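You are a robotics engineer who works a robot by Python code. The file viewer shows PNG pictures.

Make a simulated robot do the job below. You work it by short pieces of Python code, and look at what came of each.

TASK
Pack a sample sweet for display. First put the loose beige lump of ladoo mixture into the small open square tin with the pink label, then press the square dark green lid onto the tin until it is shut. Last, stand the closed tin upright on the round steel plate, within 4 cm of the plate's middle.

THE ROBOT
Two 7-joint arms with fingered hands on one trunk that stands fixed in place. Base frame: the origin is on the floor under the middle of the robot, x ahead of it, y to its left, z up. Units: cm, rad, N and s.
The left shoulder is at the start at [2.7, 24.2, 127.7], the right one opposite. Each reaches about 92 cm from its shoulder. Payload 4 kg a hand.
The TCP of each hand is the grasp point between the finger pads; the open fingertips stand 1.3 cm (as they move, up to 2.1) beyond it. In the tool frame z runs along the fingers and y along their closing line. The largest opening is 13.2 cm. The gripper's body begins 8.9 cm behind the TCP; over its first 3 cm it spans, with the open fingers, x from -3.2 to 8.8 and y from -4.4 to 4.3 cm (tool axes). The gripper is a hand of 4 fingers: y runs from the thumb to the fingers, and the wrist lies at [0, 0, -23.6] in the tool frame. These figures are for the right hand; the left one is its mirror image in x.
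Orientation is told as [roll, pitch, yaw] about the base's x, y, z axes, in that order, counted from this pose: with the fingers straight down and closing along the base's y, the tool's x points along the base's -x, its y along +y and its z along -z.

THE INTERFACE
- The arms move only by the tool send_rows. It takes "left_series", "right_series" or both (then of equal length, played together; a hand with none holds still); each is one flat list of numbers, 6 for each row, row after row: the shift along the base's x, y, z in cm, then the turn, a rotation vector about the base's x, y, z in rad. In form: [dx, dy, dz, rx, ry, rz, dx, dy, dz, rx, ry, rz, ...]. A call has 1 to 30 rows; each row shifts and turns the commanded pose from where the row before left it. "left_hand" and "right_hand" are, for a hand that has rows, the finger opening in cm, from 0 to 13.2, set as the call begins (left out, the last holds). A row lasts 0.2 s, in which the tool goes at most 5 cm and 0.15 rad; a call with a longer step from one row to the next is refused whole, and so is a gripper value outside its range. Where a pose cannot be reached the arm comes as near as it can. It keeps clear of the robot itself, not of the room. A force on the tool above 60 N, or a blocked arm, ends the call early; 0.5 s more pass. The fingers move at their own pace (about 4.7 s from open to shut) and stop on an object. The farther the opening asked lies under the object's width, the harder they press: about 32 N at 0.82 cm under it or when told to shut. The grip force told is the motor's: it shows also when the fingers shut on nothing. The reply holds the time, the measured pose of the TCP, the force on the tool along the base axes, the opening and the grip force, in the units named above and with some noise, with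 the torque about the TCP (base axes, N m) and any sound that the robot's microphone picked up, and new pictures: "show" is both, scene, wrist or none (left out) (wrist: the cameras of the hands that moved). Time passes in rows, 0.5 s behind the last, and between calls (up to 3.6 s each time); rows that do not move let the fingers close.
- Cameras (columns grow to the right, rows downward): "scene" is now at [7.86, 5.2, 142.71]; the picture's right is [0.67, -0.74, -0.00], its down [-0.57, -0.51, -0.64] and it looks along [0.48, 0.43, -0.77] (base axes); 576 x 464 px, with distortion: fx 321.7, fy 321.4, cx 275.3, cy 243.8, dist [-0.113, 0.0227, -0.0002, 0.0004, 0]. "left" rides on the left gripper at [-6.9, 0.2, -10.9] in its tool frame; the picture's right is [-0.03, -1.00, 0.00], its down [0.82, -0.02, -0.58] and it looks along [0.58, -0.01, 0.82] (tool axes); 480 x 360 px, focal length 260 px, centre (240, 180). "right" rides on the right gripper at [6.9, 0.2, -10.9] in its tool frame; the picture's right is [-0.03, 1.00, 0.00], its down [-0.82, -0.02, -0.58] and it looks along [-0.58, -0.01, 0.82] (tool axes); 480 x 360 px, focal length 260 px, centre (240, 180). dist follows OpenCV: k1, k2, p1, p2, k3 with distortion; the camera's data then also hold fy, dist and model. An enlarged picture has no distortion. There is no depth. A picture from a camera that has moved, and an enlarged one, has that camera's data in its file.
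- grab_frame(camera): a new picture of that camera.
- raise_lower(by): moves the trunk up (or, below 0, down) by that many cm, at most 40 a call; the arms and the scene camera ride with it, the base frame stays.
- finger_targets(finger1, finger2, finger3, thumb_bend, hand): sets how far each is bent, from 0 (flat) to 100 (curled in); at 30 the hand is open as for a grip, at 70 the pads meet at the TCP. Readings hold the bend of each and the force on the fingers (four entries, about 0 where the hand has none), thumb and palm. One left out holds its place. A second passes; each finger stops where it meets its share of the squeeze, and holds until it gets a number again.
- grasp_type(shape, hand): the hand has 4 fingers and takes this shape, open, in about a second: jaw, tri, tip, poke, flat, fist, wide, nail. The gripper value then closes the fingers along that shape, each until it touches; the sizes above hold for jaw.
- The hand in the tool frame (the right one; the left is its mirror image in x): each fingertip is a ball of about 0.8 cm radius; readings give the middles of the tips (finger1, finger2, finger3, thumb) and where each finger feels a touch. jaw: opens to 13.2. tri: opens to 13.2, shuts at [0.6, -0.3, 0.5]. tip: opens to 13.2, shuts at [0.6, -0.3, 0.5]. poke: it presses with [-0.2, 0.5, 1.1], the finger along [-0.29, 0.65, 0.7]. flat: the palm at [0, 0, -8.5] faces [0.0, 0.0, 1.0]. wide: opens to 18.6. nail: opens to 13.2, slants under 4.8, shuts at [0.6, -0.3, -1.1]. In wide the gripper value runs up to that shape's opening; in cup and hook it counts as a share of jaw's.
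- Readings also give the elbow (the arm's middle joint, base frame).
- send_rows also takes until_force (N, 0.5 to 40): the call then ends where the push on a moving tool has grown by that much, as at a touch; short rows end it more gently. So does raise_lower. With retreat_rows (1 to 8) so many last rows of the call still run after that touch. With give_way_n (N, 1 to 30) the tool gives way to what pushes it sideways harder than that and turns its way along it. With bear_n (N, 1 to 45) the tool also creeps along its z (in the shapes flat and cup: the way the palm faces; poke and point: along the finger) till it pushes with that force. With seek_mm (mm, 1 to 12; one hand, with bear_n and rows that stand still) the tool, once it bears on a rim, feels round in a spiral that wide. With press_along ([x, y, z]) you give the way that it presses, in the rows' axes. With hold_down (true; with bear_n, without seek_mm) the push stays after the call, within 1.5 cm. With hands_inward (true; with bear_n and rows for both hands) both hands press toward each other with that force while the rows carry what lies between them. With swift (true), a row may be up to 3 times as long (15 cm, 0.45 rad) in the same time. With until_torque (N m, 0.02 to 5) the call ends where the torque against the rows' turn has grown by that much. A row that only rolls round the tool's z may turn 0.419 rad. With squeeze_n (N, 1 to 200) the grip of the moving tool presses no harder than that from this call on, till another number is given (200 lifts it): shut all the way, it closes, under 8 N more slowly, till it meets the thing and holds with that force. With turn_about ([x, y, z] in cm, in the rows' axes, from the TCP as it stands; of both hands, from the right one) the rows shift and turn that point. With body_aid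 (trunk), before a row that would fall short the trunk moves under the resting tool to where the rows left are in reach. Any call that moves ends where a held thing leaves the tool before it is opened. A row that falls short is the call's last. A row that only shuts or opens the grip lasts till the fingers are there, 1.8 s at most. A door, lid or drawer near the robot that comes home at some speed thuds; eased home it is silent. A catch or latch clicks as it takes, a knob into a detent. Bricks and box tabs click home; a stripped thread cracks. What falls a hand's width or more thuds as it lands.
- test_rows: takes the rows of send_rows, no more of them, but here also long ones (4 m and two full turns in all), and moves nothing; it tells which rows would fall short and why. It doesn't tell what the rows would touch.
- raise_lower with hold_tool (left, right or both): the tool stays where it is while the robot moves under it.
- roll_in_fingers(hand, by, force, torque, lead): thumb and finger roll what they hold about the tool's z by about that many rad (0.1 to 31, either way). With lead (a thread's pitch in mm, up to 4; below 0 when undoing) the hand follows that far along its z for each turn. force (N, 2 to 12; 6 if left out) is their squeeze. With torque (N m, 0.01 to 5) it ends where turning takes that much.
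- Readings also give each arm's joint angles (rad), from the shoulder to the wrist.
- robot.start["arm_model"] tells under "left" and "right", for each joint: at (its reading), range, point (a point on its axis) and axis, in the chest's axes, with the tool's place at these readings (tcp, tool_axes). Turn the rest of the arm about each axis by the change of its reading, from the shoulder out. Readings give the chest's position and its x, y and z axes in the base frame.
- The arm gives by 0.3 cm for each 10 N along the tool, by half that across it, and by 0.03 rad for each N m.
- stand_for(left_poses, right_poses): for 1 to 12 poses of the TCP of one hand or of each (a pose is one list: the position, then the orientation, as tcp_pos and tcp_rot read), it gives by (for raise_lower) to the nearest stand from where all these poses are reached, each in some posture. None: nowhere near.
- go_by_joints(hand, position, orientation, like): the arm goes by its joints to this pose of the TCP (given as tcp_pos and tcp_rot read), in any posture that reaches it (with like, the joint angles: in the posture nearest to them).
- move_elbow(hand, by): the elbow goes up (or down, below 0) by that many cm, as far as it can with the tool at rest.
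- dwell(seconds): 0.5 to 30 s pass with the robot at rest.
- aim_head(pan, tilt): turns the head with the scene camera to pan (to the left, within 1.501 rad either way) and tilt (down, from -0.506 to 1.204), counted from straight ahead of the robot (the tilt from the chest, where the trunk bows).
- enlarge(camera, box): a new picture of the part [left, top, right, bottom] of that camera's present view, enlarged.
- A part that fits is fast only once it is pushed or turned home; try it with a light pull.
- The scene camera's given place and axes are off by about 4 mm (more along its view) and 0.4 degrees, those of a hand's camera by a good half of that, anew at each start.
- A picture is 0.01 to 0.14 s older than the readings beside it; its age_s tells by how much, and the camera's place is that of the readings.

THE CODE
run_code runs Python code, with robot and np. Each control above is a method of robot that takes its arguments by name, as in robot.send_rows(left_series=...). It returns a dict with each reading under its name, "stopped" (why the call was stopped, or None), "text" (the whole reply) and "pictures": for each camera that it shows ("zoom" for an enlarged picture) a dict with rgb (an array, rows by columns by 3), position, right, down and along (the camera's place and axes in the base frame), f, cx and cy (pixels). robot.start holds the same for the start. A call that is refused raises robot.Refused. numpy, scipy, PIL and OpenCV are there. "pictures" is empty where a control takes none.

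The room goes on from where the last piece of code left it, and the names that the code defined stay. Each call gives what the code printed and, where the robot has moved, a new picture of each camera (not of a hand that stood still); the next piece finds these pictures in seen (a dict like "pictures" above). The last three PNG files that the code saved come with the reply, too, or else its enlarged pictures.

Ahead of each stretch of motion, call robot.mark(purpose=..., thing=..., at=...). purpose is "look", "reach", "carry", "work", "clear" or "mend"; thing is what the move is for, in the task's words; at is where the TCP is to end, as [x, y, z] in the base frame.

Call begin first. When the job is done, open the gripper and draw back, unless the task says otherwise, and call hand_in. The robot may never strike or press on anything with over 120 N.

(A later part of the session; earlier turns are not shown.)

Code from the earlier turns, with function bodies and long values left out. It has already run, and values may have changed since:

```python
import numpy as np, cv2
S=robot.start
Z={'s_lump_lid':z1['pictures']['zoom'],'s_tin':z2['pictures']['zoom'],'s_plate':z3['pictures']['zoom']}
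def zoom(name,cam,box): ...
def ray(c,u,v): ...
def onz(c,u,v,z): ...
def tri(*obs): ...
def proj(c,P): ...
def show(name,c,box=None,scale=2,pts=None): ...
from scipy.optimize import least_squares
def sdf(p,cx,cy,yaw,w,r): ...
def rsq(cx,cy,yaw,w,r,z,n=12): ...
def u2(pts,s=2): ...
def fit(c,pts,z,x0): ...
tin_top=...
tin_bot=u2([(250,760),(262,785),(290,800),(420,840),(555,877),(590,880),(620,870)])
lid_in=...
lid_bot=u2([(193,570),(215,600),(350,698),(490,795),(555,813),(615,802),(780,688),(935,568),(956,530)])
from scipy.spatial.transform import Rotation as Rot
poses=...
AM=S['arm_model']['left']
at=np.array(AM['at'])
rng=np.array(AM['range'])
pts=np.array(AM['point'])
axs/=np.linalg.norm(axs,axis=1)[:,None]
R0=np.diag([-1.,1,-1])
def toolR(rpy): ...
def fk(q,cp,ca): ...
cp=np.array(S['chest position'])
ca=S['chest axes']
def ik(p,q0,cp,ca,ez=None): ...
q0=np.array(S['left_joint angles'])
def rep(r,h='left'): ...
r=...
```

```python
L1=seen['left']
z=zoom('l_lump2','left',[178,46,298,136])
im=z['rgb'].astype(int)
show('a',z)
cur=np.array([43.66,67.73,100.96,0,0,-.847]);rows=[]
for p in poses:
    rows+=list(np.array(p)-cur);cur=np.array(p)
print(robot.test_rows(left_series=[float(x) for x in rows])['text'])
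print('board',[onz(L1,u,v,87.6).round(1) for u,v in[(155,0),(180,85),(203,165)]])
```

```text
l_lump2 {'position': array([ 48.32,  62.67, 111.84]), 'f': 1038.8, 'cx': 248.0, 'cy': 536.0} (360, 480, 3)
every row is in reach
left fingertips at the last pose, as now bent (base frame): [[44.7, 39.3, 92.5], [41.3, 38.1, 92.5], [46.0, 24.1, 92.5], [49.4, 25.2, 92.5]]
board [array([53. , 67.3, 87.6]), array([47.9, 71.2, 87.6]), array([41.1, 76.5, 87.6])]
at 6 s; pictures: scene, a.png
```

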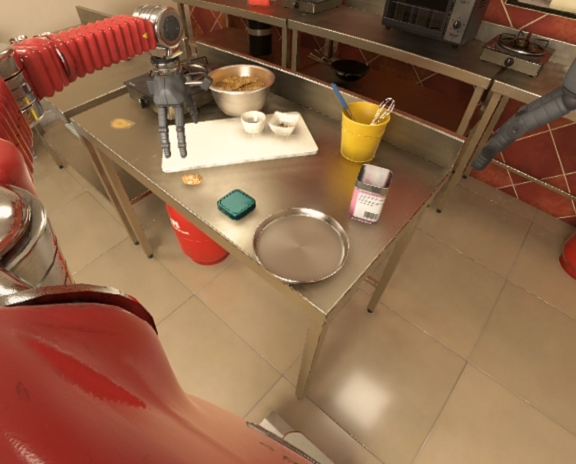

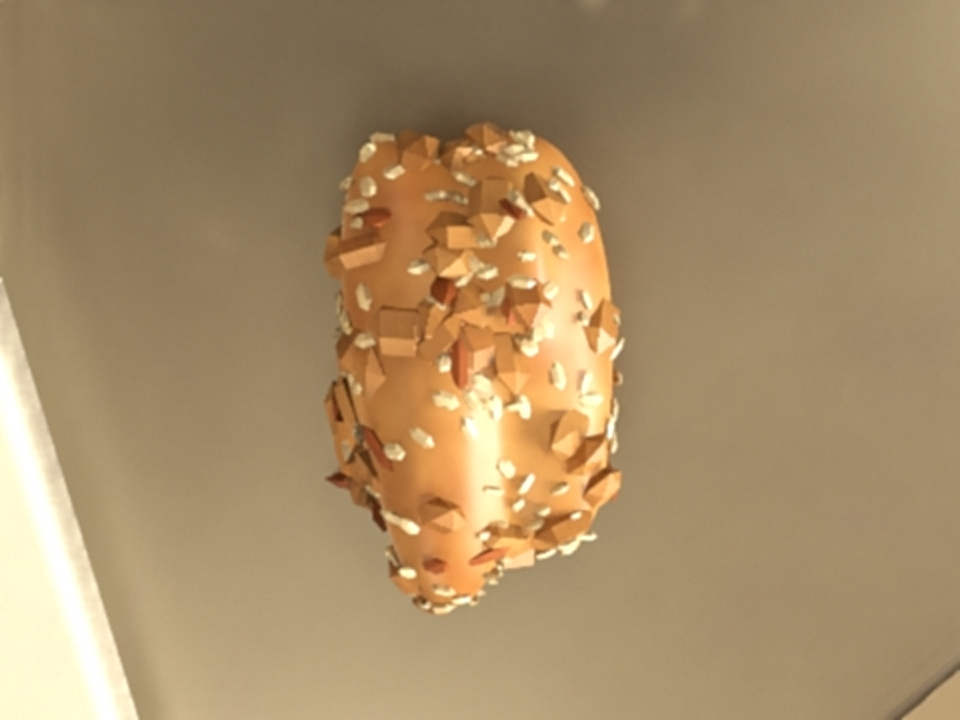

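```python
c=Z['l_lump2']
out=u2([(340,350),(615,350),(460,135),(470,580),(350,170),(580,170),(600,530),(430,610)])
print(np.array([onz(c,u,v,87.7) for u,v in out]).round(2))
print(tri((c,230,181),(Z['l_lump'],220,100)),tri((c,221.5,145.5),(Z['l_lump'],238,60)),tri((c,217,282),(Z['l_lump'],132,181)))
last=r
CMD=np.array([43.6,67.7,101,0,0,-.85])
def path_rows(way,step=3.0,rstep=.12,nmin=1,ease=True):
    """rows along way points (pos+rpy) from the commanded pose, corners rounded"""
    W=np.array([CMD]+[list(w) for w in way],float)
    if len(W)>2:
        for _ in range(3):
            N=[W[0]]
            for a,b in zip(W[:-1],W[1:]): N+= [.75*a+.25*b,.25*a+.75*b]
            W=np.array(N+[W[-1]])
    d=np.maximum(np.linalg.norm(np.diff(W[:,:3],axis=0),axis=1)/step,np.linalg.norm(np.diff(W[:,3:],axis=0),axis=1)/rstep)+1e-9
    s=np.r_[0,np.cumsum(d)]
    n=min(30,max(nmin,int(np.ceil(s[-1]*(1.3 if ease else 1)))))
    t=np.linspace(0,1,n+1)
    if ease: t=.4*t+.6*(3*t**2-2*t**3)
    Q=np.stack([np.interp(t*s[-1],s,W[:,k]) for k in range(6)],1)
    rows=[]
    for a,b in zip(Q[:-1],Q[1:]):
        rows+=list(b[:3]-a[:3])+list((Rot.from_euler('xyz',b[3:])*Rot.from_euler('xyz',a[3:]).inv()).as_rotvec())
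    return [float(x) for x in rows]
def go(way,step=3.0,rstep=.12,nmin=1,ease=True,tail=0,**kw):
    global CMD,last
    rows=path_rows(way,step,rstep,nmin,ease)+[0.]*6*tail
    last=robot.send_rows(left_series=rows,**kw)
    CMD=np.array(way[-1],float) if not last['stopped'] else np.r_[last['left_tcp_pos'],last['left_tcp_rot']]
    rep(last);return last
go([[43.6,67.7,92,0,0,-.85]],nmin=10,left_hand=5.6)
```

```text
[[44.95 68.99 87.7 ]
 [42.65 66.85 87.7 ]
 [45.48 66.37 87.7 ]
 [42.   70.01 87.7 ]
 [46.11 67.45 87.7 ]
 [44.28 65.74 87.7 ]
 [41.28 68.48 87.7 ]
 [42.1  70.63 87.7 ]]
(array([43.67, 68.32, 86.44]), [0.13, 0.13]) (array([44.34, 67.92, 86.14]), [0.13, 0.13]) (array([42.29, 70.24, 86.91]), [0.15, 0.15])
stopped: None | t 7.9
  tcp_pos [43.51, 67.74, 92.07]
  tcp_rot [-0.002, -0.003, -0.847]
  force [-0.1, 0.8, 0.2]
  wrist_torque [0.01, 0.01, 0.01]
  grip_width 5.57
  grip_force 0.1
  bend [53.0, 53.0, 53.0, 53.0]
  finger forces [0.1, 0.1, 0.1, 0.0, 0.1, 0.1]
  fingertips [[-1.81, 3.51, 0.58], [1.79, 3.55, 0.55], [1.86, -3.55, 0.51], [-1.78, -3.64, 0.45]]
  joint angles [1.22, 1.337, -1.445, 1.129, -1.541, 1.314, -2.635]
  * left joints allow a turn about the tool's z of [0.349, -5.585]
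at 8 s; pictures: scene, left
```

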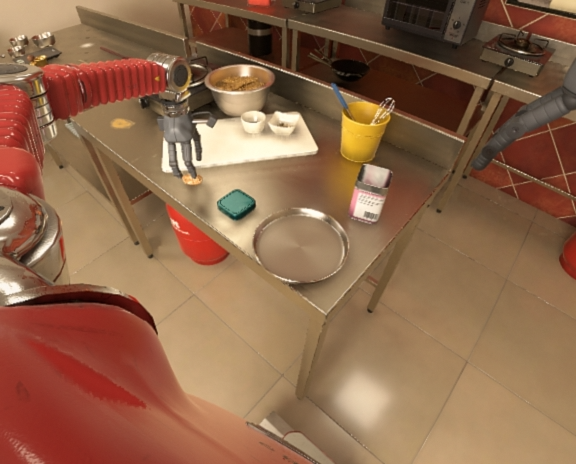

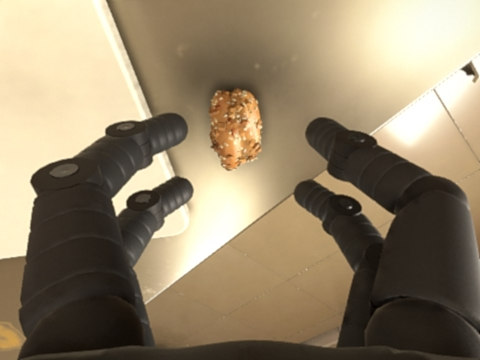

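```python
L2=seen['left'];R2=last
z=zoom('l_lump3','left',[166,78,306,183]);show('a',z)
z=zoom('l_tips','left',[130,80,350,245]);show('b',z)
z=zoom('s_tips','scene',[150,135,225,195]);show('c',z)
```

```text
l_lump3 {'position': array([ 48.22,  62.77, 103.01]), 'f': 890.4, 'cx': 253.7, 'cy': 349.7} (360, 480, 3)
l_tips {'position': array([ 48.22,  62.77, 103.01]), 'f': 566.6, 'cx': 240.0, 'cy': 218.2} (360, 480, 3)
s_tips {'position': array([  7.87,   5.21, 142.72]), 'f': 2344.2, 'cx': 942.8, 'cy': 818.2} (461, 576, 3)
at 8 s; pictures: a.png, b.png, c.png
```

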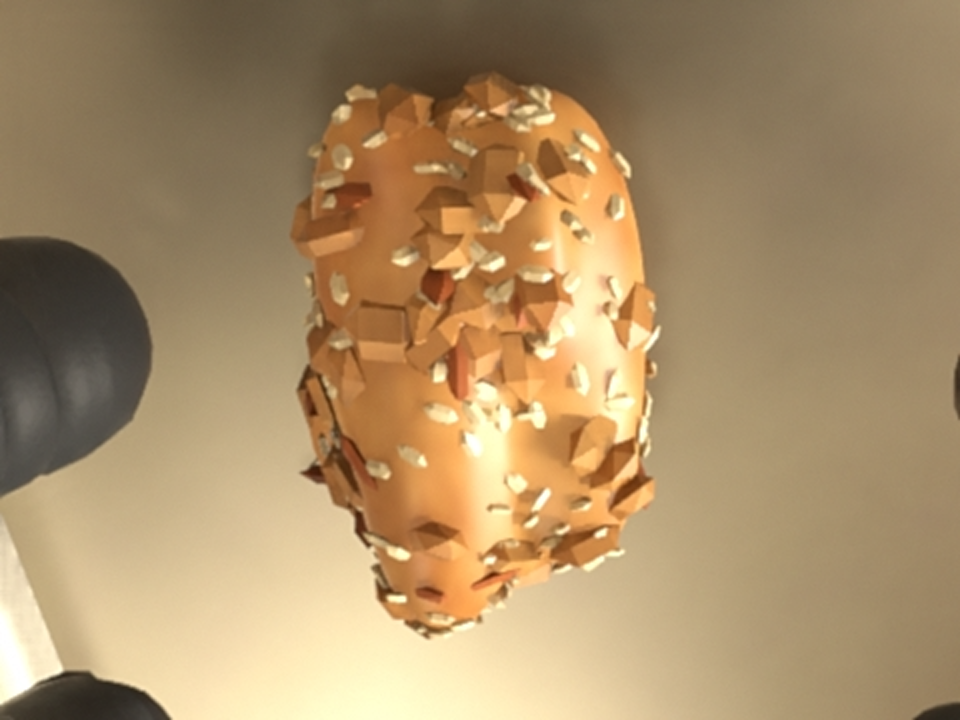

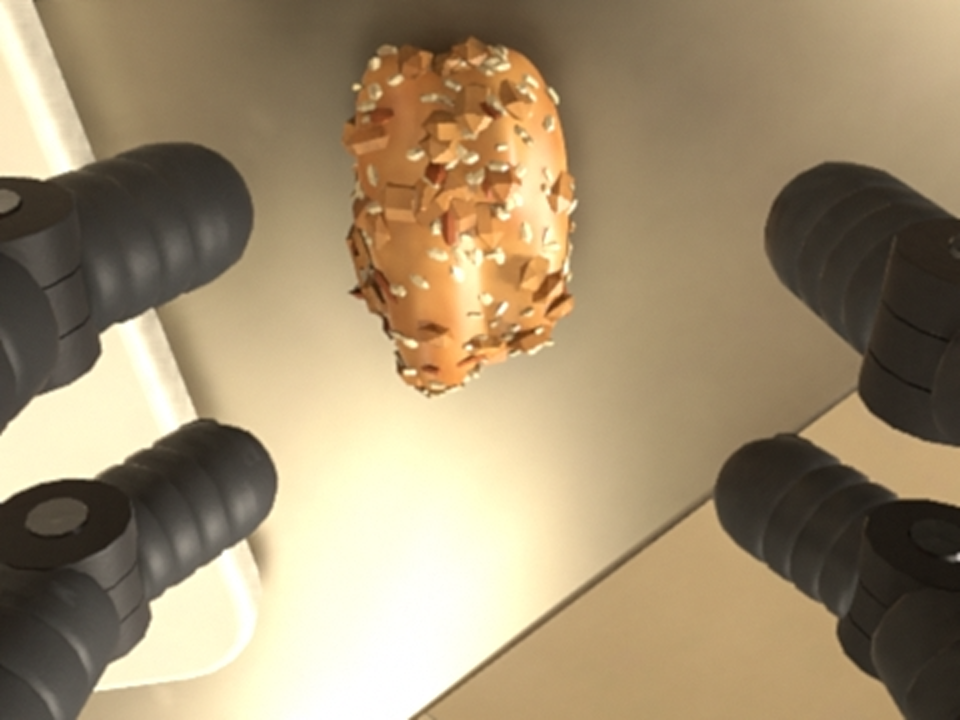

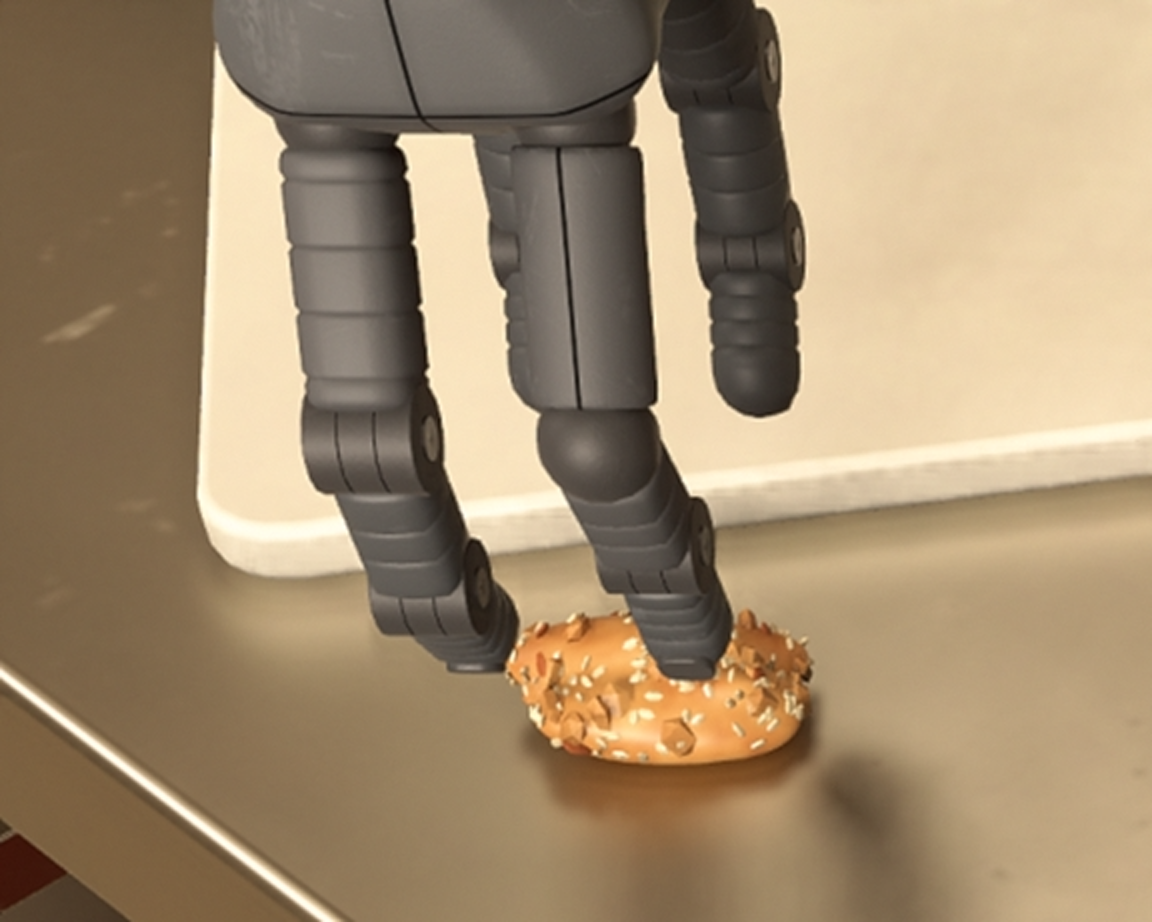

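```python
def cam_of(name): return {'s':'scene','l':'left','r':'right'}[name[0]]
CAL={k:np.zeros(6) for k in('scene','left','right')}
def corr(c,x):
    c=dict(c);R=np.stack([c['right'],c['down'],c['along']],1)
    c['position']=np.array(c['position'])+R@x[:3]
    R=R@Rot.from_rotvec(x[3:]).as_matrix()
    c['right'],c['down'],c['along']=R.T
    return c
def C(name): return corr(Z[name],CAL[cam_of(name)])
def h(u,v): return ((u+.5)/2-.5,(v+.5)/2-.5)
FE={
'sliver':[('l_lump2',h(460,362)),('l_lump3',h(459,371)),('l_lump',(220,100)),('s_lump',(302,200))],
'dark':[('l_lump2',h(443,291)),('l_lump3',h(436,287)),('l_lump',(238,60))],
'pyr':[('l_lump2',h(441,514)),('l_lump3',h(437,539)),('l_lump',(154,158)),('s_lump',(228,188))],
'sl2':[('l_lump2',h(488,556)),('l_lump3',h(493,581)),('l_lump',(164,207)),('s_lump',(199,220))],
'gem':[('l_lump2',h(601,327)),('l_lump3',h(635,316)),('l_lump',(304,164)),('s_lump',(307,276))],
'plate':[('s_plate',(254,243)),('l_plate',(233,28)),('r_plate',(365,98))],
'corner':[('s_plate',(337,456)),('l_plate',(408,217))],
'bar':[('s_tin',(265,381)),('r_tin',(214,147))],
'spot1':[('s_lid2',(320,276.5)),('l_lump_lid',(394,42))],
'spot2':[('s_lid2',(228,261.5)),('l_lump_lid',(359,61))]}
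def tool2base(r,p): return np.array(r['left_tcp_pos'])+toolR(r['left_tcp_rot'])@np.array(p)
KN=[('l_tips',h(183,213),tool2base(R2,[-1.8,3.56,.52])),('l_tips',h(833,232),tool2base(R2,[-1.8,-3.58,.52])),
('l_tips',h(222,478),tool2base(R2,[1.8,3.56,.52])),('l_tips',h(771,492),tool2base(R2,[1.8,-3.58,.52])),
('s_tips',h(756,372),tool2base(R2,[-1.8,3.56,.52]))]
def bundle():
    names=list(FE);X0=np.concatenate([tri(*[(Z[n],*uv) for n,uv in FE[k]])[0] for k in names])
    def f(x):
        cal={'scene':x[:6],'left':x[6:12],'right':x[12:18]};X=x[18:].reshape(-1,3);res=[]
        def rr(n,uv,P,s):
            c=corr(Z[n],cal[cam_of(n)]);d=(P-c['position'])@c['along']
            return (proj(c,P)[0]-uv)*d/c['f']/s
        for k,P in zip(names,X):
            for n,uv in FE[k]:res.append(rr(n,uv,P,.07))
        for n,uv,P in KN:res.append(rr(n,uv,P,.06))
        res.append(x[:6]/[.25,.25,.45,.005,.005,.005]);res.append(x[6:12]/[.15,.15,.25,.003,.003,.003]);res.append(x[12:18]/[.15,.15,.25,.003,.003,.003])
        return np.concatenate(res)
    r=least_squares(f,np.r_[np.zeros(18),X0],loss='soft_l1',f_scale=1.5)
    CAL.update(scene=r.x[:6],left=r.x[6:12],right=r.x[12:18])
    for k in CAL:print(k,CAL[k].round(4))
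    for k,P in zip(names,r.x[18:].reshape(-1,3)):print(k,P.round(2))
    print(r.fun.round(1))
bundle()
print('lidbot',[fit(C('s_lid2'),lid_bot,z,[45.2,51.8,0,7.7,1.4]) for z in (86,86.5)])
print('lidtop',[fit(C('s_lid2'),lid_in,z,[45.2,51.8,0,6,1.4]) for z in (88,88.5)])
```

```text
scene [-0.1659  0.096   0.6191 -0.0041 -0.0026 -0.0038]
left [-0.1435 -0.0652 -0.2577  0.0027 -0.0019 -0.0016]
right [-0.0127 -0.0501 -0.0452  0.0015 -0.0002  0.0002]
sliver [44.11 68.14 87.8 ]
dark [44.79 67.67 87.8 ]
pyr [43.11 69.56 87.97]
sl2 [42.23 69.69 87.51]
gem [43.01 66.88 86.93]
plate [45.44 31.91 86.27]
corner [36.08 17.52 85.85]
bar [62.44 24.51 88.49]
spot1 [44.09 49.76 87.86]
spot2 [43.   51.86 87.81]
[ 0.4  1.  -0.1 -0.7 -0.3  0.1  0.5 -0.   0.4  0.6  0.1 -0.5 -0.2 -0.3
  0.4  0.7 -0.1 -0.4 -0.2 -0.   0.4 -0.   0.4  0.7  0.1 -1.2 -0.5 -0.
  0.1 -0.2  0.6  0.7 -0.4 -0.6 -0.2  0.   0.3 -0.1 -0.5  0.6  0.4 -0.4
  0.3  0.1  0.3 -0.1 -0.2  0.1 -0.2 -0.4 -0.4 -0.2 -0.5  0.1  0.3 -0.3
  0.1 -0.  -0.1  0.1  0.1  0.7 -0.8  0.2 -0.7 -0.2  0.3 -0.5 -0.7  0.2
 -0.7  0.4  1.4 -0.8 -0.5 -0.8 -1.  -0.4 -1.   0.9 -0.6 -0.5 -0.1 -0.3
 -0.2  0.5 -0.1  0.1]
lidbot [(array([4.5000e+01, 5.2102e+01, 2.0000e-03, 7.7200e+00, 1.4280e+00]), np.float64(0.021)), (array([4.4671e+01, 5.1687e+01, 2.0000e-03, 7.6510e+00, 1.4150e+00]), np.float64(0.021))]
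lidtop [(array([4.4791e+01, 5.1844e+01, 2.0000e-03, 6.1450e+00, 1.2380e+00]), np.float64(0.062)), (array([4.4452e+01, 5.1417e+01, 2.0000e-03, 6.0880e+00, 1.2270e+00]), np.float64(0.062))]
at 8 s; pictures: none, as the robot has not moved
```

```python
out=u2([(345,105),(315,170),(312,270),(312,370),(335,480),(375,550),(420,630),(500,600),(610,550),(642,470),(650,370),(642,260),(620,160),(565,100),(450,100)])
P=np.array([onz(C('l_lump3'),u,v,87.0) for u,v in out])
T=(P-R2['left_tcp_pos'])@toolR(R2['left_tcp_rot'])
print(np.c_[P[:,:2],T[:,:2]].round(2))
```

```text
[[46.32 67.24 -2.22  1.78]
 [46.14 67.88 -1.63  2.07]
 [45.56 68.64 -0.67  2.14]
 [44.91 69.43  0.36  2.18]
 [43.96 70.21  1.57  1.99]
 [43.13 70.56  2.38  1.59]
 [42.13 70.98  3.36  1.12]
 [41.76 70.12  2.96  0.27]
 [41.33 68.88  2.31 -0.87]
 [41.75 67.99  1.37 -1.14]
 [42.48 67.17  0.27 -1.14]
 [43.34 66.43 -0.85 -0.98]
 [44.16 65.9  -1.79 -0.72]
 [44.9  65.86 -2.32 -0.19]
 [45.66 66.56 -2.29  0.84]]
at 8 s; pictures: none, as the robot has not moved
```

```python
go([[43.73,68.25,90,0,0,-.85],[43.73,68.25,87.45,0,0,-.85]],step=.8,until_force=3,left_hand=4.8)
```

```text
stopped: None | t 10.3
  tcp_pos [43.77, 68.26, 87.54]
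  tcp_rot [-0.002, -0.003, -0.847]
  force [0.4, 0.1, -0.4]
  wrist_torque [0.05, 0.02, -0.01]
  grip_width 4.76
  grip_force 0.0
  bend [56.0, 56.0, 56.0, 55.0]
  finger forces [0.0, 0.0, 0.0, 0.0, 0.0, 0.1]
  fingertips [[-1.77, 3.03, 0.48], [1.76, 3.12, 0.51], [1.8, -3.09, 0.53], [-1.8, -3.22, 0.5]]
  joint angles [1.14, 1.276, -1.456, 1.023, -1.508, 1.223, -2.69]
  * left joints allow a turn about the tool's z of [0.175, -5.585]
at 10 s; pictures: scene, left
```

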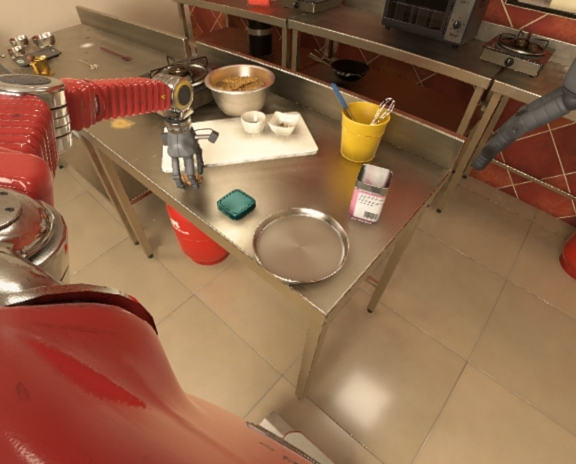

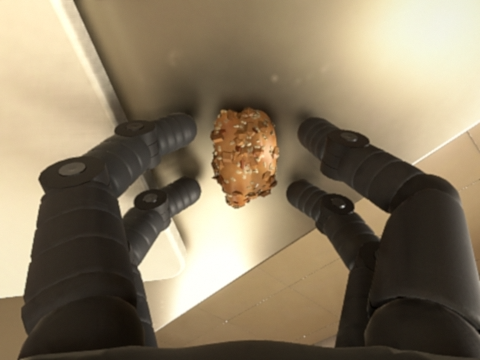

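```python
R3=last
z=zoom('l_lump4','left',[160,95,330,222]);show('a',z)
z=zoom('s_tips2','scene',[160,150,220,198]);show('c',z)
```

```text
l_lump4 {'position': array([48.34, 63.34, 98.41]), 'f': 733.3, 'cx': 225.9, 'cy': 240.7} (360, 480, 3)
s_tips2 {'position': array([  7.88,   5.2 , 142.72]), 'f': 2962.2, 'cx': 1088.0, 'cy': 885.5} (461, 576, 3)
at 10 s; pictures: a.png, c.png
```

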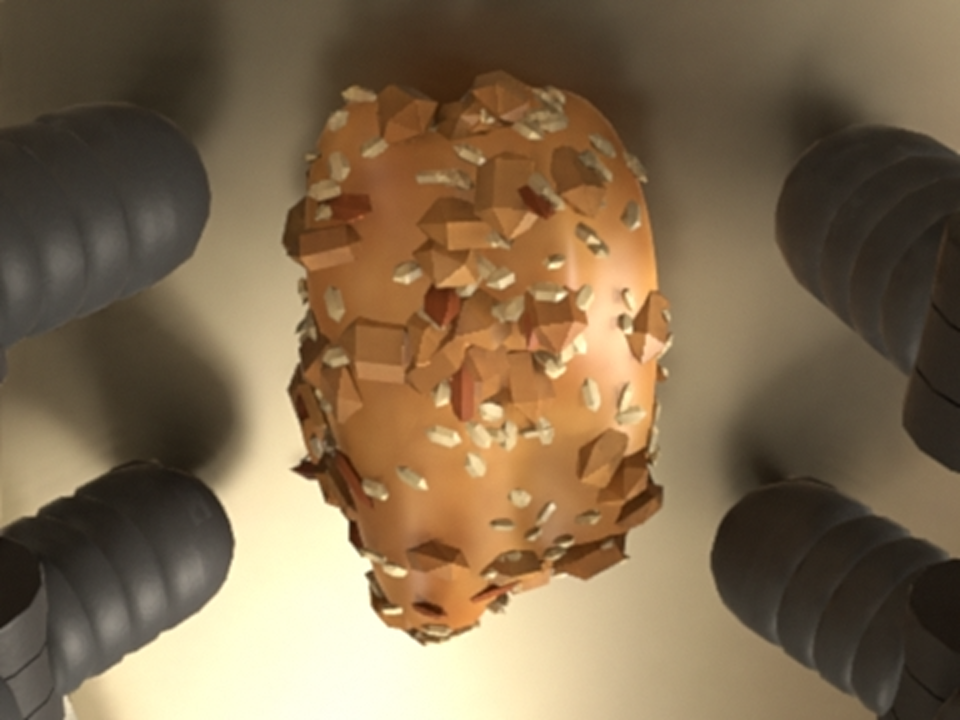

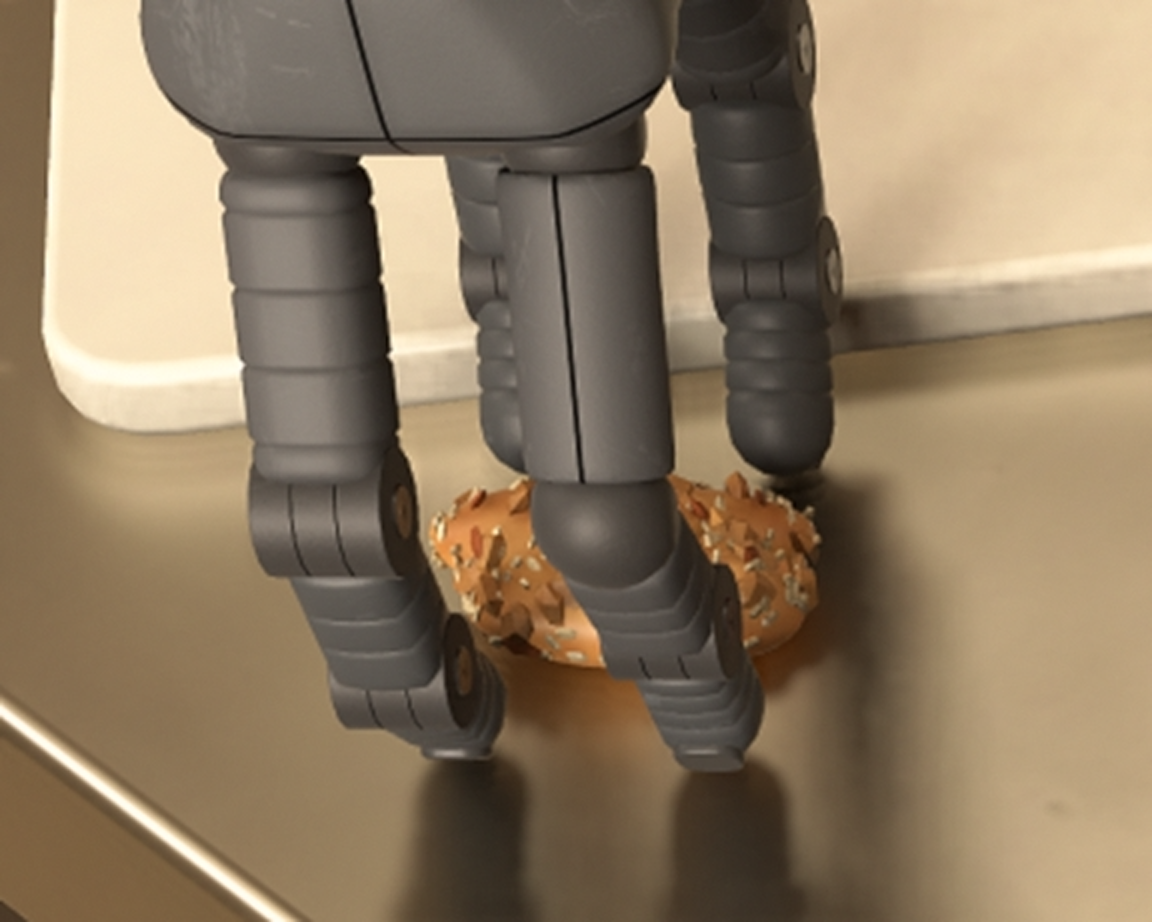

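```python
last=robot.send_rows(left_series=[0.]*6,left_hand=0,squeeze_n=6);rep(last)
```

```text
stopped: None | t 12.9
  tcp_pos [43.63, 68.31, 87.58]
  tcp_rot [-0.002, -0.003, -0.847]
  force [-0.2, -0.9, 1.6]
  wrist_torque [0.06, 0.04, 0.0]
  grip_width 0.02
  grip_force 5.9
  bend [69.0, 70.0, 70.0, 70.0]
  finger forces [0.0, 0.1, 0.1, 0.0, 0.1, 0.0]
  fingertips [[-1.79, 0.89, 0.54], [1.73, 0.68, 0.5], [1.83, -0.79, 0.65], [-1.91, -0.64, 0.48]]
  joint angles [1.14, 1.276, -1.456, 1.023, -1.508, 1.225, -2.69]
  * left_mean force [-0.06, 0.09, 0.54]
  * right_mean force [0.06, -0.11, 0.0]
  * left joints allow a turn about the tool's z of [0.175, -5.585]
at 13 s; pictures: scene, left
```

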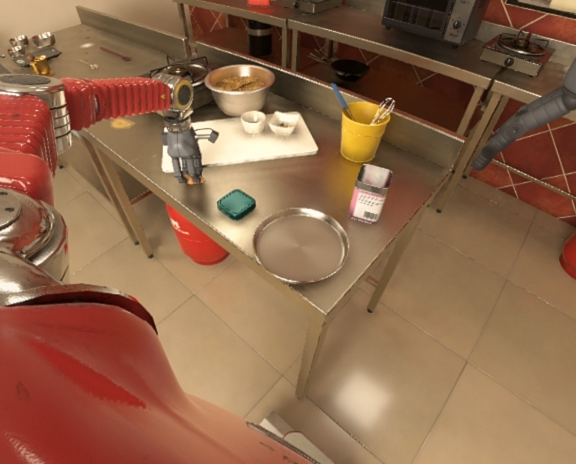

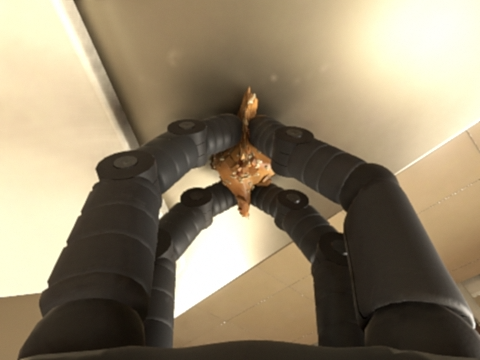

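```python
print(last['text'])
z=zoom('l_lump5','left',[150,80,340,222]);show('a',z)
z=zoom('s_tips3','scene',[160,150,220,198]);show('c',z)
```

```text
clock: 12.9
left_tcp_pos: [43.63, 68.31, 87.58]
left_tcp_rot: [-0.002, -0.003, -0.847]
left_force: [-0.2, -0.9, 1.6]
left_mean force: [-0.06, 0.09, 0.54]
left_wrist_torque: [0.06, 0.04, 0.0]
left_grip_width: 0.02
left_grip_force: 5.9
left_shape: tip
left_bend: [69.0, 70.0, 70.0, 70.0]
left_finger forces: [0.0, 0.1, 0.1, 0.0, 0.1, 0.0]
left_fingertips: [[-1.79, 0.89, 0.54], [1.73, 0.68, 0.5], [1.83, -0.79, 0.65], [-1.91, -0.64, 0.48]]
left_joint angles: [1.14, 1.276, -1.456, 1.023, -1.508, 1.225, -2.69]
left_elbow: [14.64, 57.13, 122.14]
right_tcp_pos: [47.24, 0.44, 121.82]
right_tcp_rot: [-0.001, 0.001, 0.0]
right_force: [-0.5, -0.1, 0.2]
right_mean force: [0.06, -0.11, 0.0]
right_wrist_torque: [-0.02, -0.02, 0.0]
right_grip_width: 13.22
right_grip_force: 0.1
right_shape: jaw
right_bend: [30.0, 30.0, 30.0, 30.0]
right_finger forces: [0.0, 0.0, 0.0, 0.0, 0.1, 0.0]
right_fingertips: [[1.82, 7.41, 0.58], [-1.71, 7.41, 0.57], [-1.69, -7.35, 0.51], [1.77, -7.42, 0.56]]
right_joint angles: [1.932, 0.239, -1.504, 1.504, -1.251, 1.733, 2.873]
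right_elbow: [35.82, -29.7, 139.59]
left joints allow a turn about the tool's z of: [0.175, -5.585]
trunk travel left (down, up): [-50.3, 25.2]
chest position: [0.78, 0.07, 127.65]
chest axes: [[0.9996, 0.0, -0.0273], [0.0, 1.0, 0.0001], [0.0273, -0.0001, 0.9996]]
head pan, tilt: [0.731, 0.874]
l_lump5 {'position': array([48.49, 63.28, 98.57]), 'f': 656.1, 'cx': 227.4, 'cy': 253.3} (360, 480, 3)
s_tips3 {'position': array([  7.86,   5.18, 142.72]), 'f': 2962.2, 'cx': 1088.0, 'cy': 885.5} (461, 576, 3)
at 13 s; pictures: a.png, c.png
```

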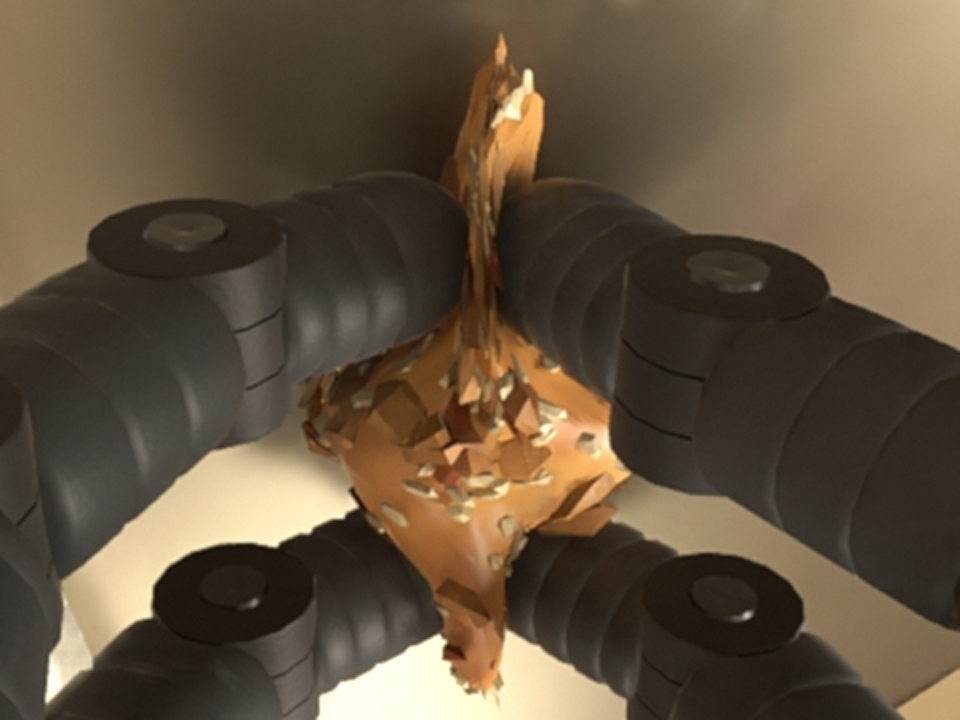

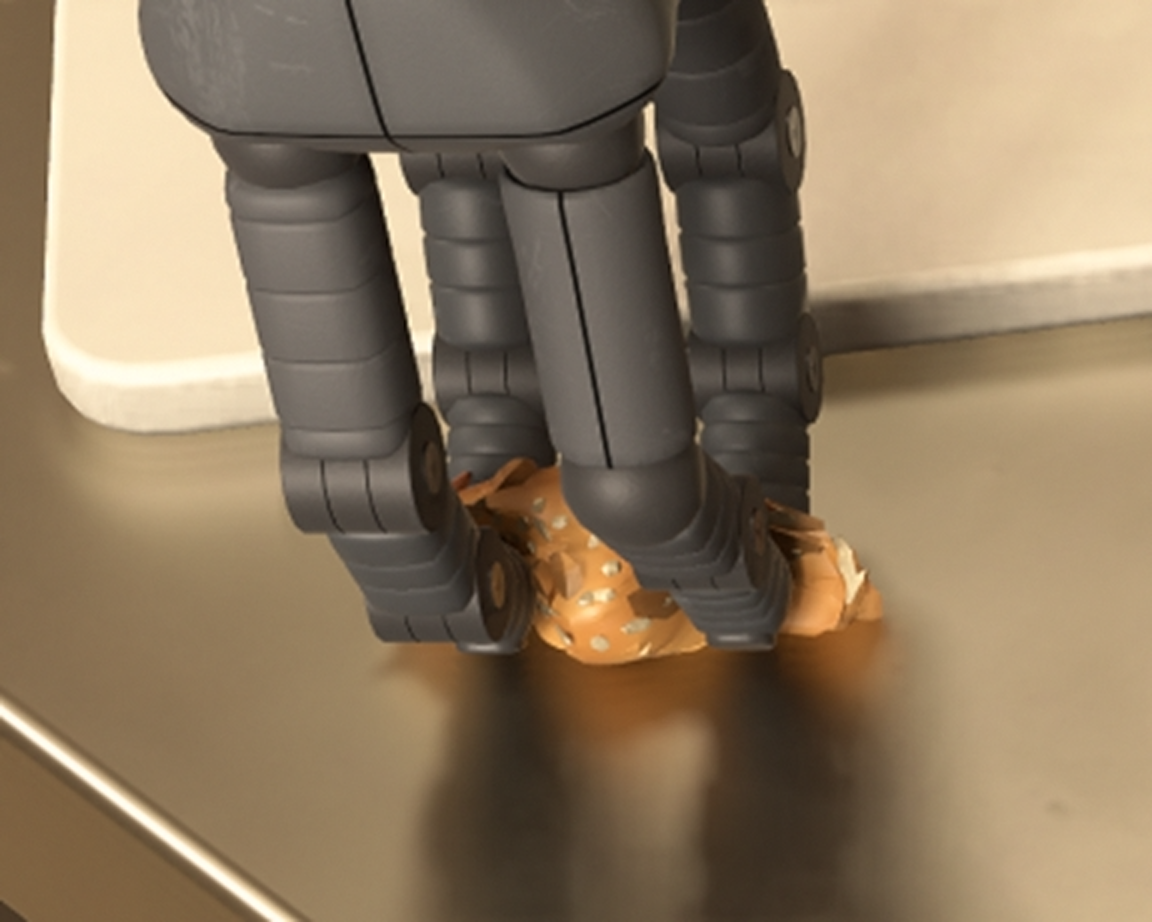

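```python
print(tri((C('l_lump5'),*h(501,36)),(C('s_tips3'),*h(882,612))))
robot.mark(purpose='carry',thing='lump of ladoo mixture',at=[65.3,27.0,97.5])
go([[43.73,68.25,92,0,0,-.85]],step=.8)
z=zoom('l_lump6','left',[150,70,350,220]);show('a',z)
z=zoom('s_tips4','scene',[155,140,225,196]);show('c',z)
```

```text
(array([46.07, 65.5 , 86.18]), [0.05, 0.05])
stopped: None | t 14.9
  tcp_pos [43.8, 68.29, 92.04]
  tcp_rot [-0.002, -0.005, -0.847]
  force [0.1, 0.5, 0.1]
  wrist_torque [-0.02, 0.0, -0.01]
  grip_width 0.02
  grip_force 6.2
  bend [70.0, 70.0, 70.0, 70.0]
  finger forces [0.1, 0.2, 0.0, 0.0, 0.0, 0.0]
  fingertips [[-1.79, 0.89, 0.54], [1.73, 0.68, 0.5], [1.83, -0.79, 0.65], [-1.91, -0.64, 0.48]]
  joint angles [1.208, 1.325, -1.424, 1.094, -1.543, 1.319, -2.66]
  * left joints allow a turn about the tool's z of [0.349, -5.585]
l_lump6 {'position': array([ 48.43,  63.33, 102.92]), 'f': 623.3, 'cx': 216.0, 'cy': 264.0} (360, 480, 3)
s_tips4 {'position': array([  7.86,   5.2 , 142.72]), 'f': 2523.6, 'cx': 971.4, 'cy': 837.9} (461, 576, 3)
at 15 s; pictures: scene, left, a.png, c.png
```

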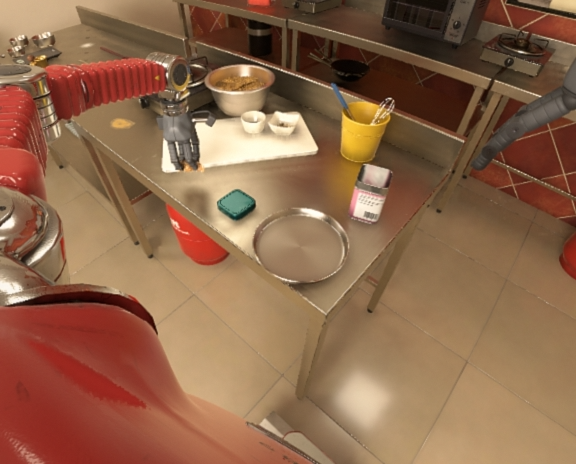

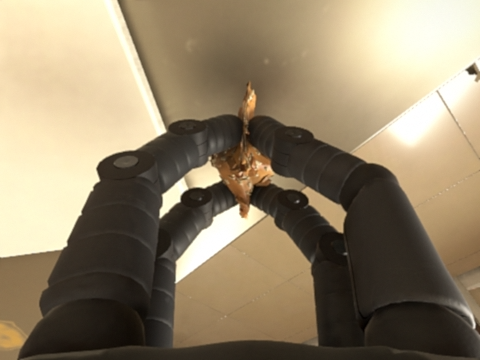

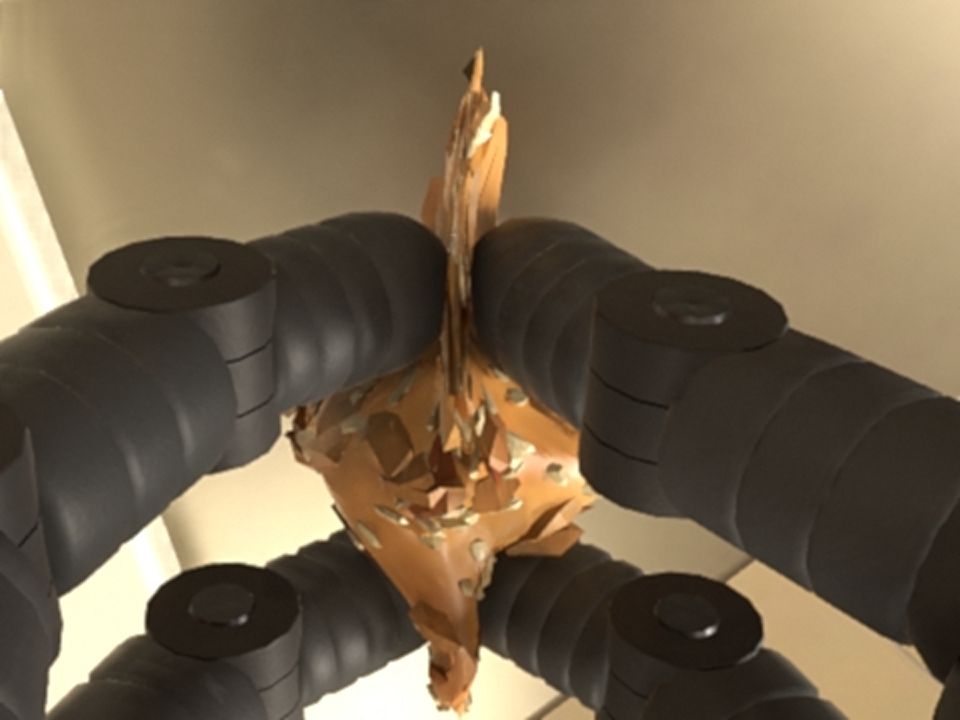

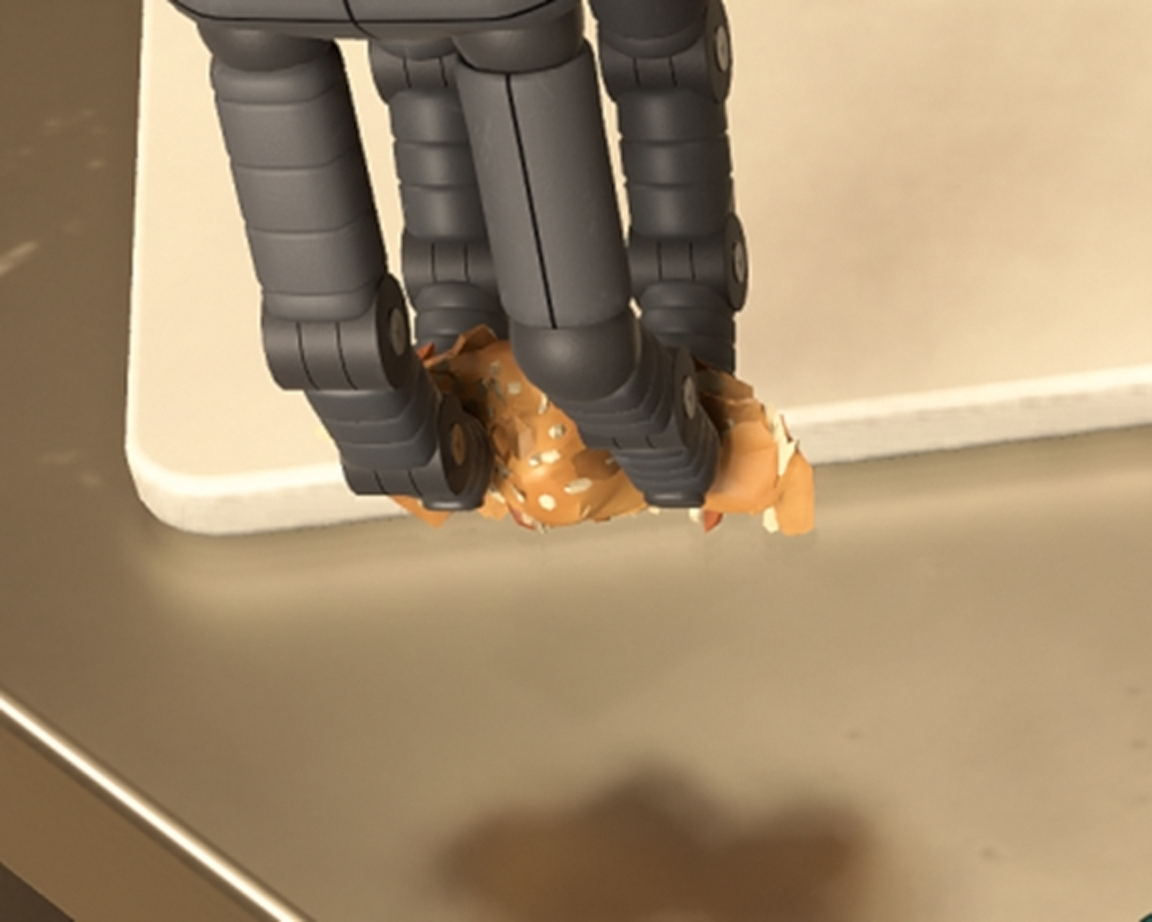

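```python
p=np.array([onz(C('s_tin2'),u,v,85.95) for u,v in tin_bot])
for z in(97,97.3,97.6):
    x,_=fit(C('s_tin2'),tin_top,z,[65.4,26.8,.35,7.3,1.3]);print(z,x,sdf(p,*x).round(2))
go([[46,63,104,0,0,-.8],[62,28.6,106,0,0,-.46]],step=3.2)
Z['l_tinA']=seen['left'];R4=last
```

```text
97 [65.608 27.336  0.331  7.273  1.326] [0.31 0.49 0.46 0.5  0.46 0.45 0.34]
97.3 [65.225 27.191  0.331  7.225  1.317] [0.13 0.19 0.09 0.12 0.07 0.11 0.12]
97.6 [64.843 27.046  0.331  7.176  1.309] [ 0.04 -0.07 -0.27 -0.27 -0.31 -0.19 -0.02]
stopped: None | t 19.6
  tcp_pos [62.06, 28.42, 106.14]
  tcp_rot [-0.003, 0.001, -0.46]
  force [0.1, 0.3, -0.6]
  wrist_torque [-0.01, 0.0, 0.0]
  grip_width 0.02
  grip_force 5.8
  bend [70.0, 70.0, 70.0, 70.0]
  finger forces [0.1, 0.0, 0.1, 0.0, 0.0, 0.0]
  fingertips [[-1.76, 0.76, 0.62], [1.73, 0.68, 0.5], [1.83, -0.79, 0.65], [-1.91, -0.64, 0.48]]
  joint angles [1.532, 0.639, -1.379, 1.203, -1.674, 1.695, -1.477]
  * left joints allow a turn about the tool's z of [1.396, -4.538]
at 20 s; pictures: scene, left
```

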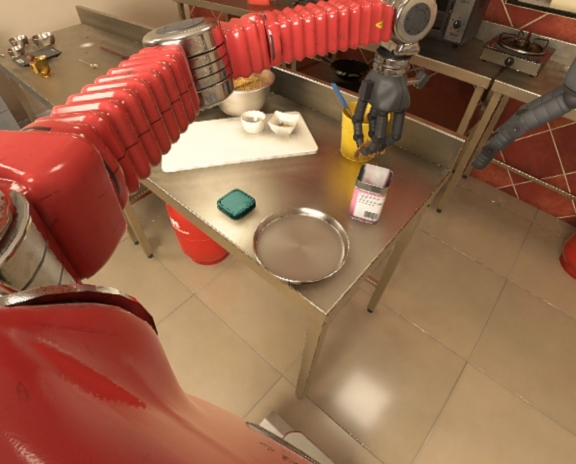

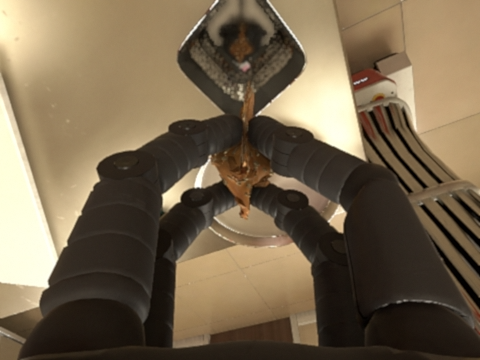

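```python
z=zoom('l_tin1','left',[160,0,320,120])
show('a',z,pts=proj(C('l_tin1'),rsq(65.1,27.14,.331,7.2,1.31,97.4)))
z=zoom('s_tin3','scene',[335,115,425,200]);show('c',z)
```

```text
l_tin1 {'position': array([ 68.43,  25.72, 116.92]), 'f': 779.1, 'cx': 240.0, 'cy': 540.0} (360, 480, 3)
s_tin3 {'position': array([  7.91,   5.23, 142.58]), 'f': 1639.7, 'cx': -263.1, 'cy': 685.3} (461, 576, 3)
at 20 s; pictures: a.png, c.png
```

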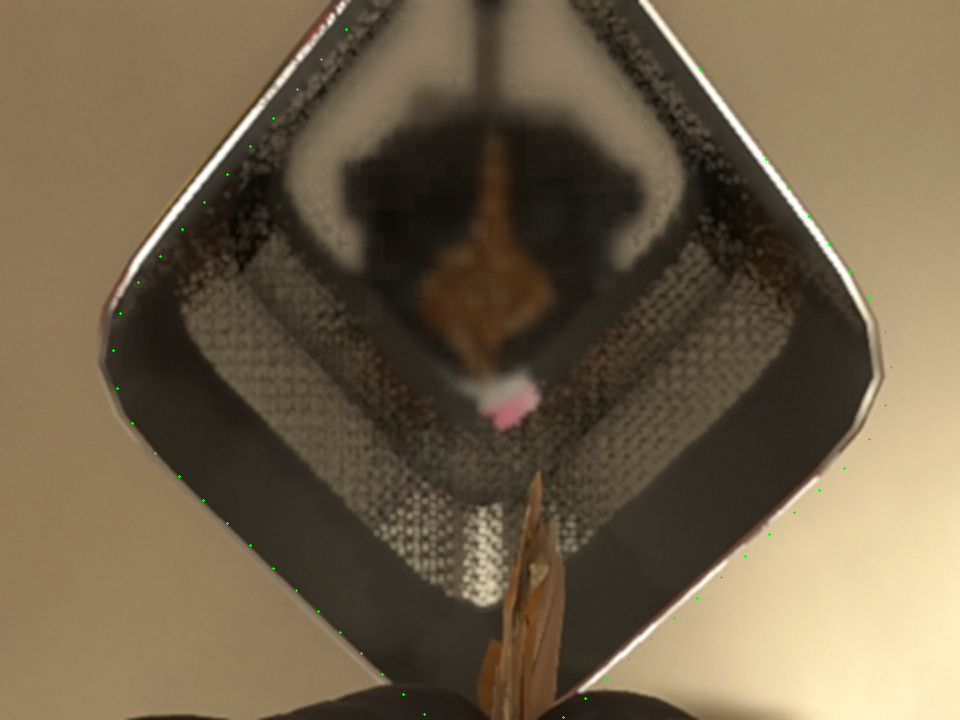

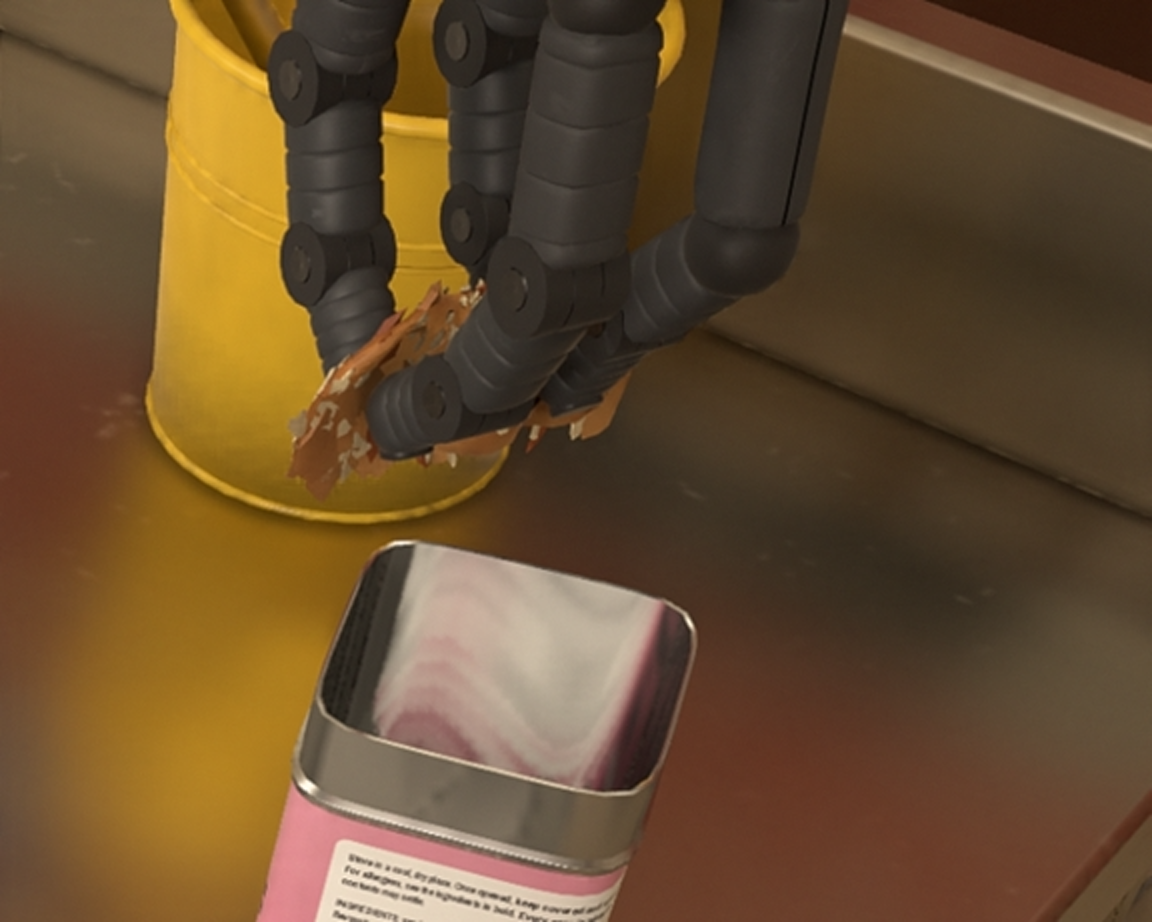

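```python
rim1=u2([(338,0),(255,100),(170,205),(125,272),(104,315),(100,362),(118,415),(155,459),(270,573),(375,677),(590,692),(700,594),(820,479),(862,432),(884,375),(876,320),(848,265),(750,130),(652,0)])
for z in(97,97.3,97.6):
    print(z,fit(C('l_tin1'),rim1,z,[65.4,26.8,.35,7.3,1.3]))
go([[65.0,27.3,103,0,0,-.455],[65.15,27.3,99.6,0,0,-.455]],step=1.5)
R5=last
z=zoom('l_tin2','left',[130,55,360,228])
show('a',z,pts=proj(C('l_tin2'),rsq(65.25,27.22,.331,7.22,1.31,97.3)))
z=zoom('s_tin4','scene',[340,140,415,205]);show('c',z)
```

```text
97 (array([65.152, 27.241,  0.333,  7.495,  1.548]), np.float64(0.053))
97.3 (array([65.204, 27.219,  0.333,  7.383,  1.525]), np.float64(0.052))
97.6 (array([65.257, 27.197,  0.333,  7.271,  1.502]), np.float64(0.051))
stopped: None | t 21.3
  tcp_pos [65.11, 27.38, 99.53]
  tcp_rot [-0.003, 0.001, -0.462]
  force [-0.3, 0.0, 0.6]
  wrist_torque [0.01, 0.0, 0.02]
  grip_width 0.02
  grip_force 6.0
  bend [70.0, 70.0, 70.0, 70.0]
  finger forces [0.0, 0.1, 0.1, 0.0, 0.0, 0.0]
  fingertips [[-1.76, 0.76, 0.62], [1.73, 0.68, 0.5], [1.83, -0.79, 0.65], [-1.91, -0.64, 0.48]]
  joint angles [1.457, 0.527, -1.41, 1.009, -1.719, 1.581, -1.56]
  * left joints allow a turn about the tool's z of [1.396, -4.538]
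l_tin2 {'position': array([ 71.38,  24.44, 110.45]), 'f': 540.4, 'cx': 229.6, 'cy': 260.1} (360, 480, 3)
s_tin4 {'position': array([  7.94,   5.18, 142.58]), 'f': 2169.8, 'cx': -418.5, 'cy': 724.4} (461, 576, 3)
at 21 s; pictures: scene, left, a.png, c.png
```

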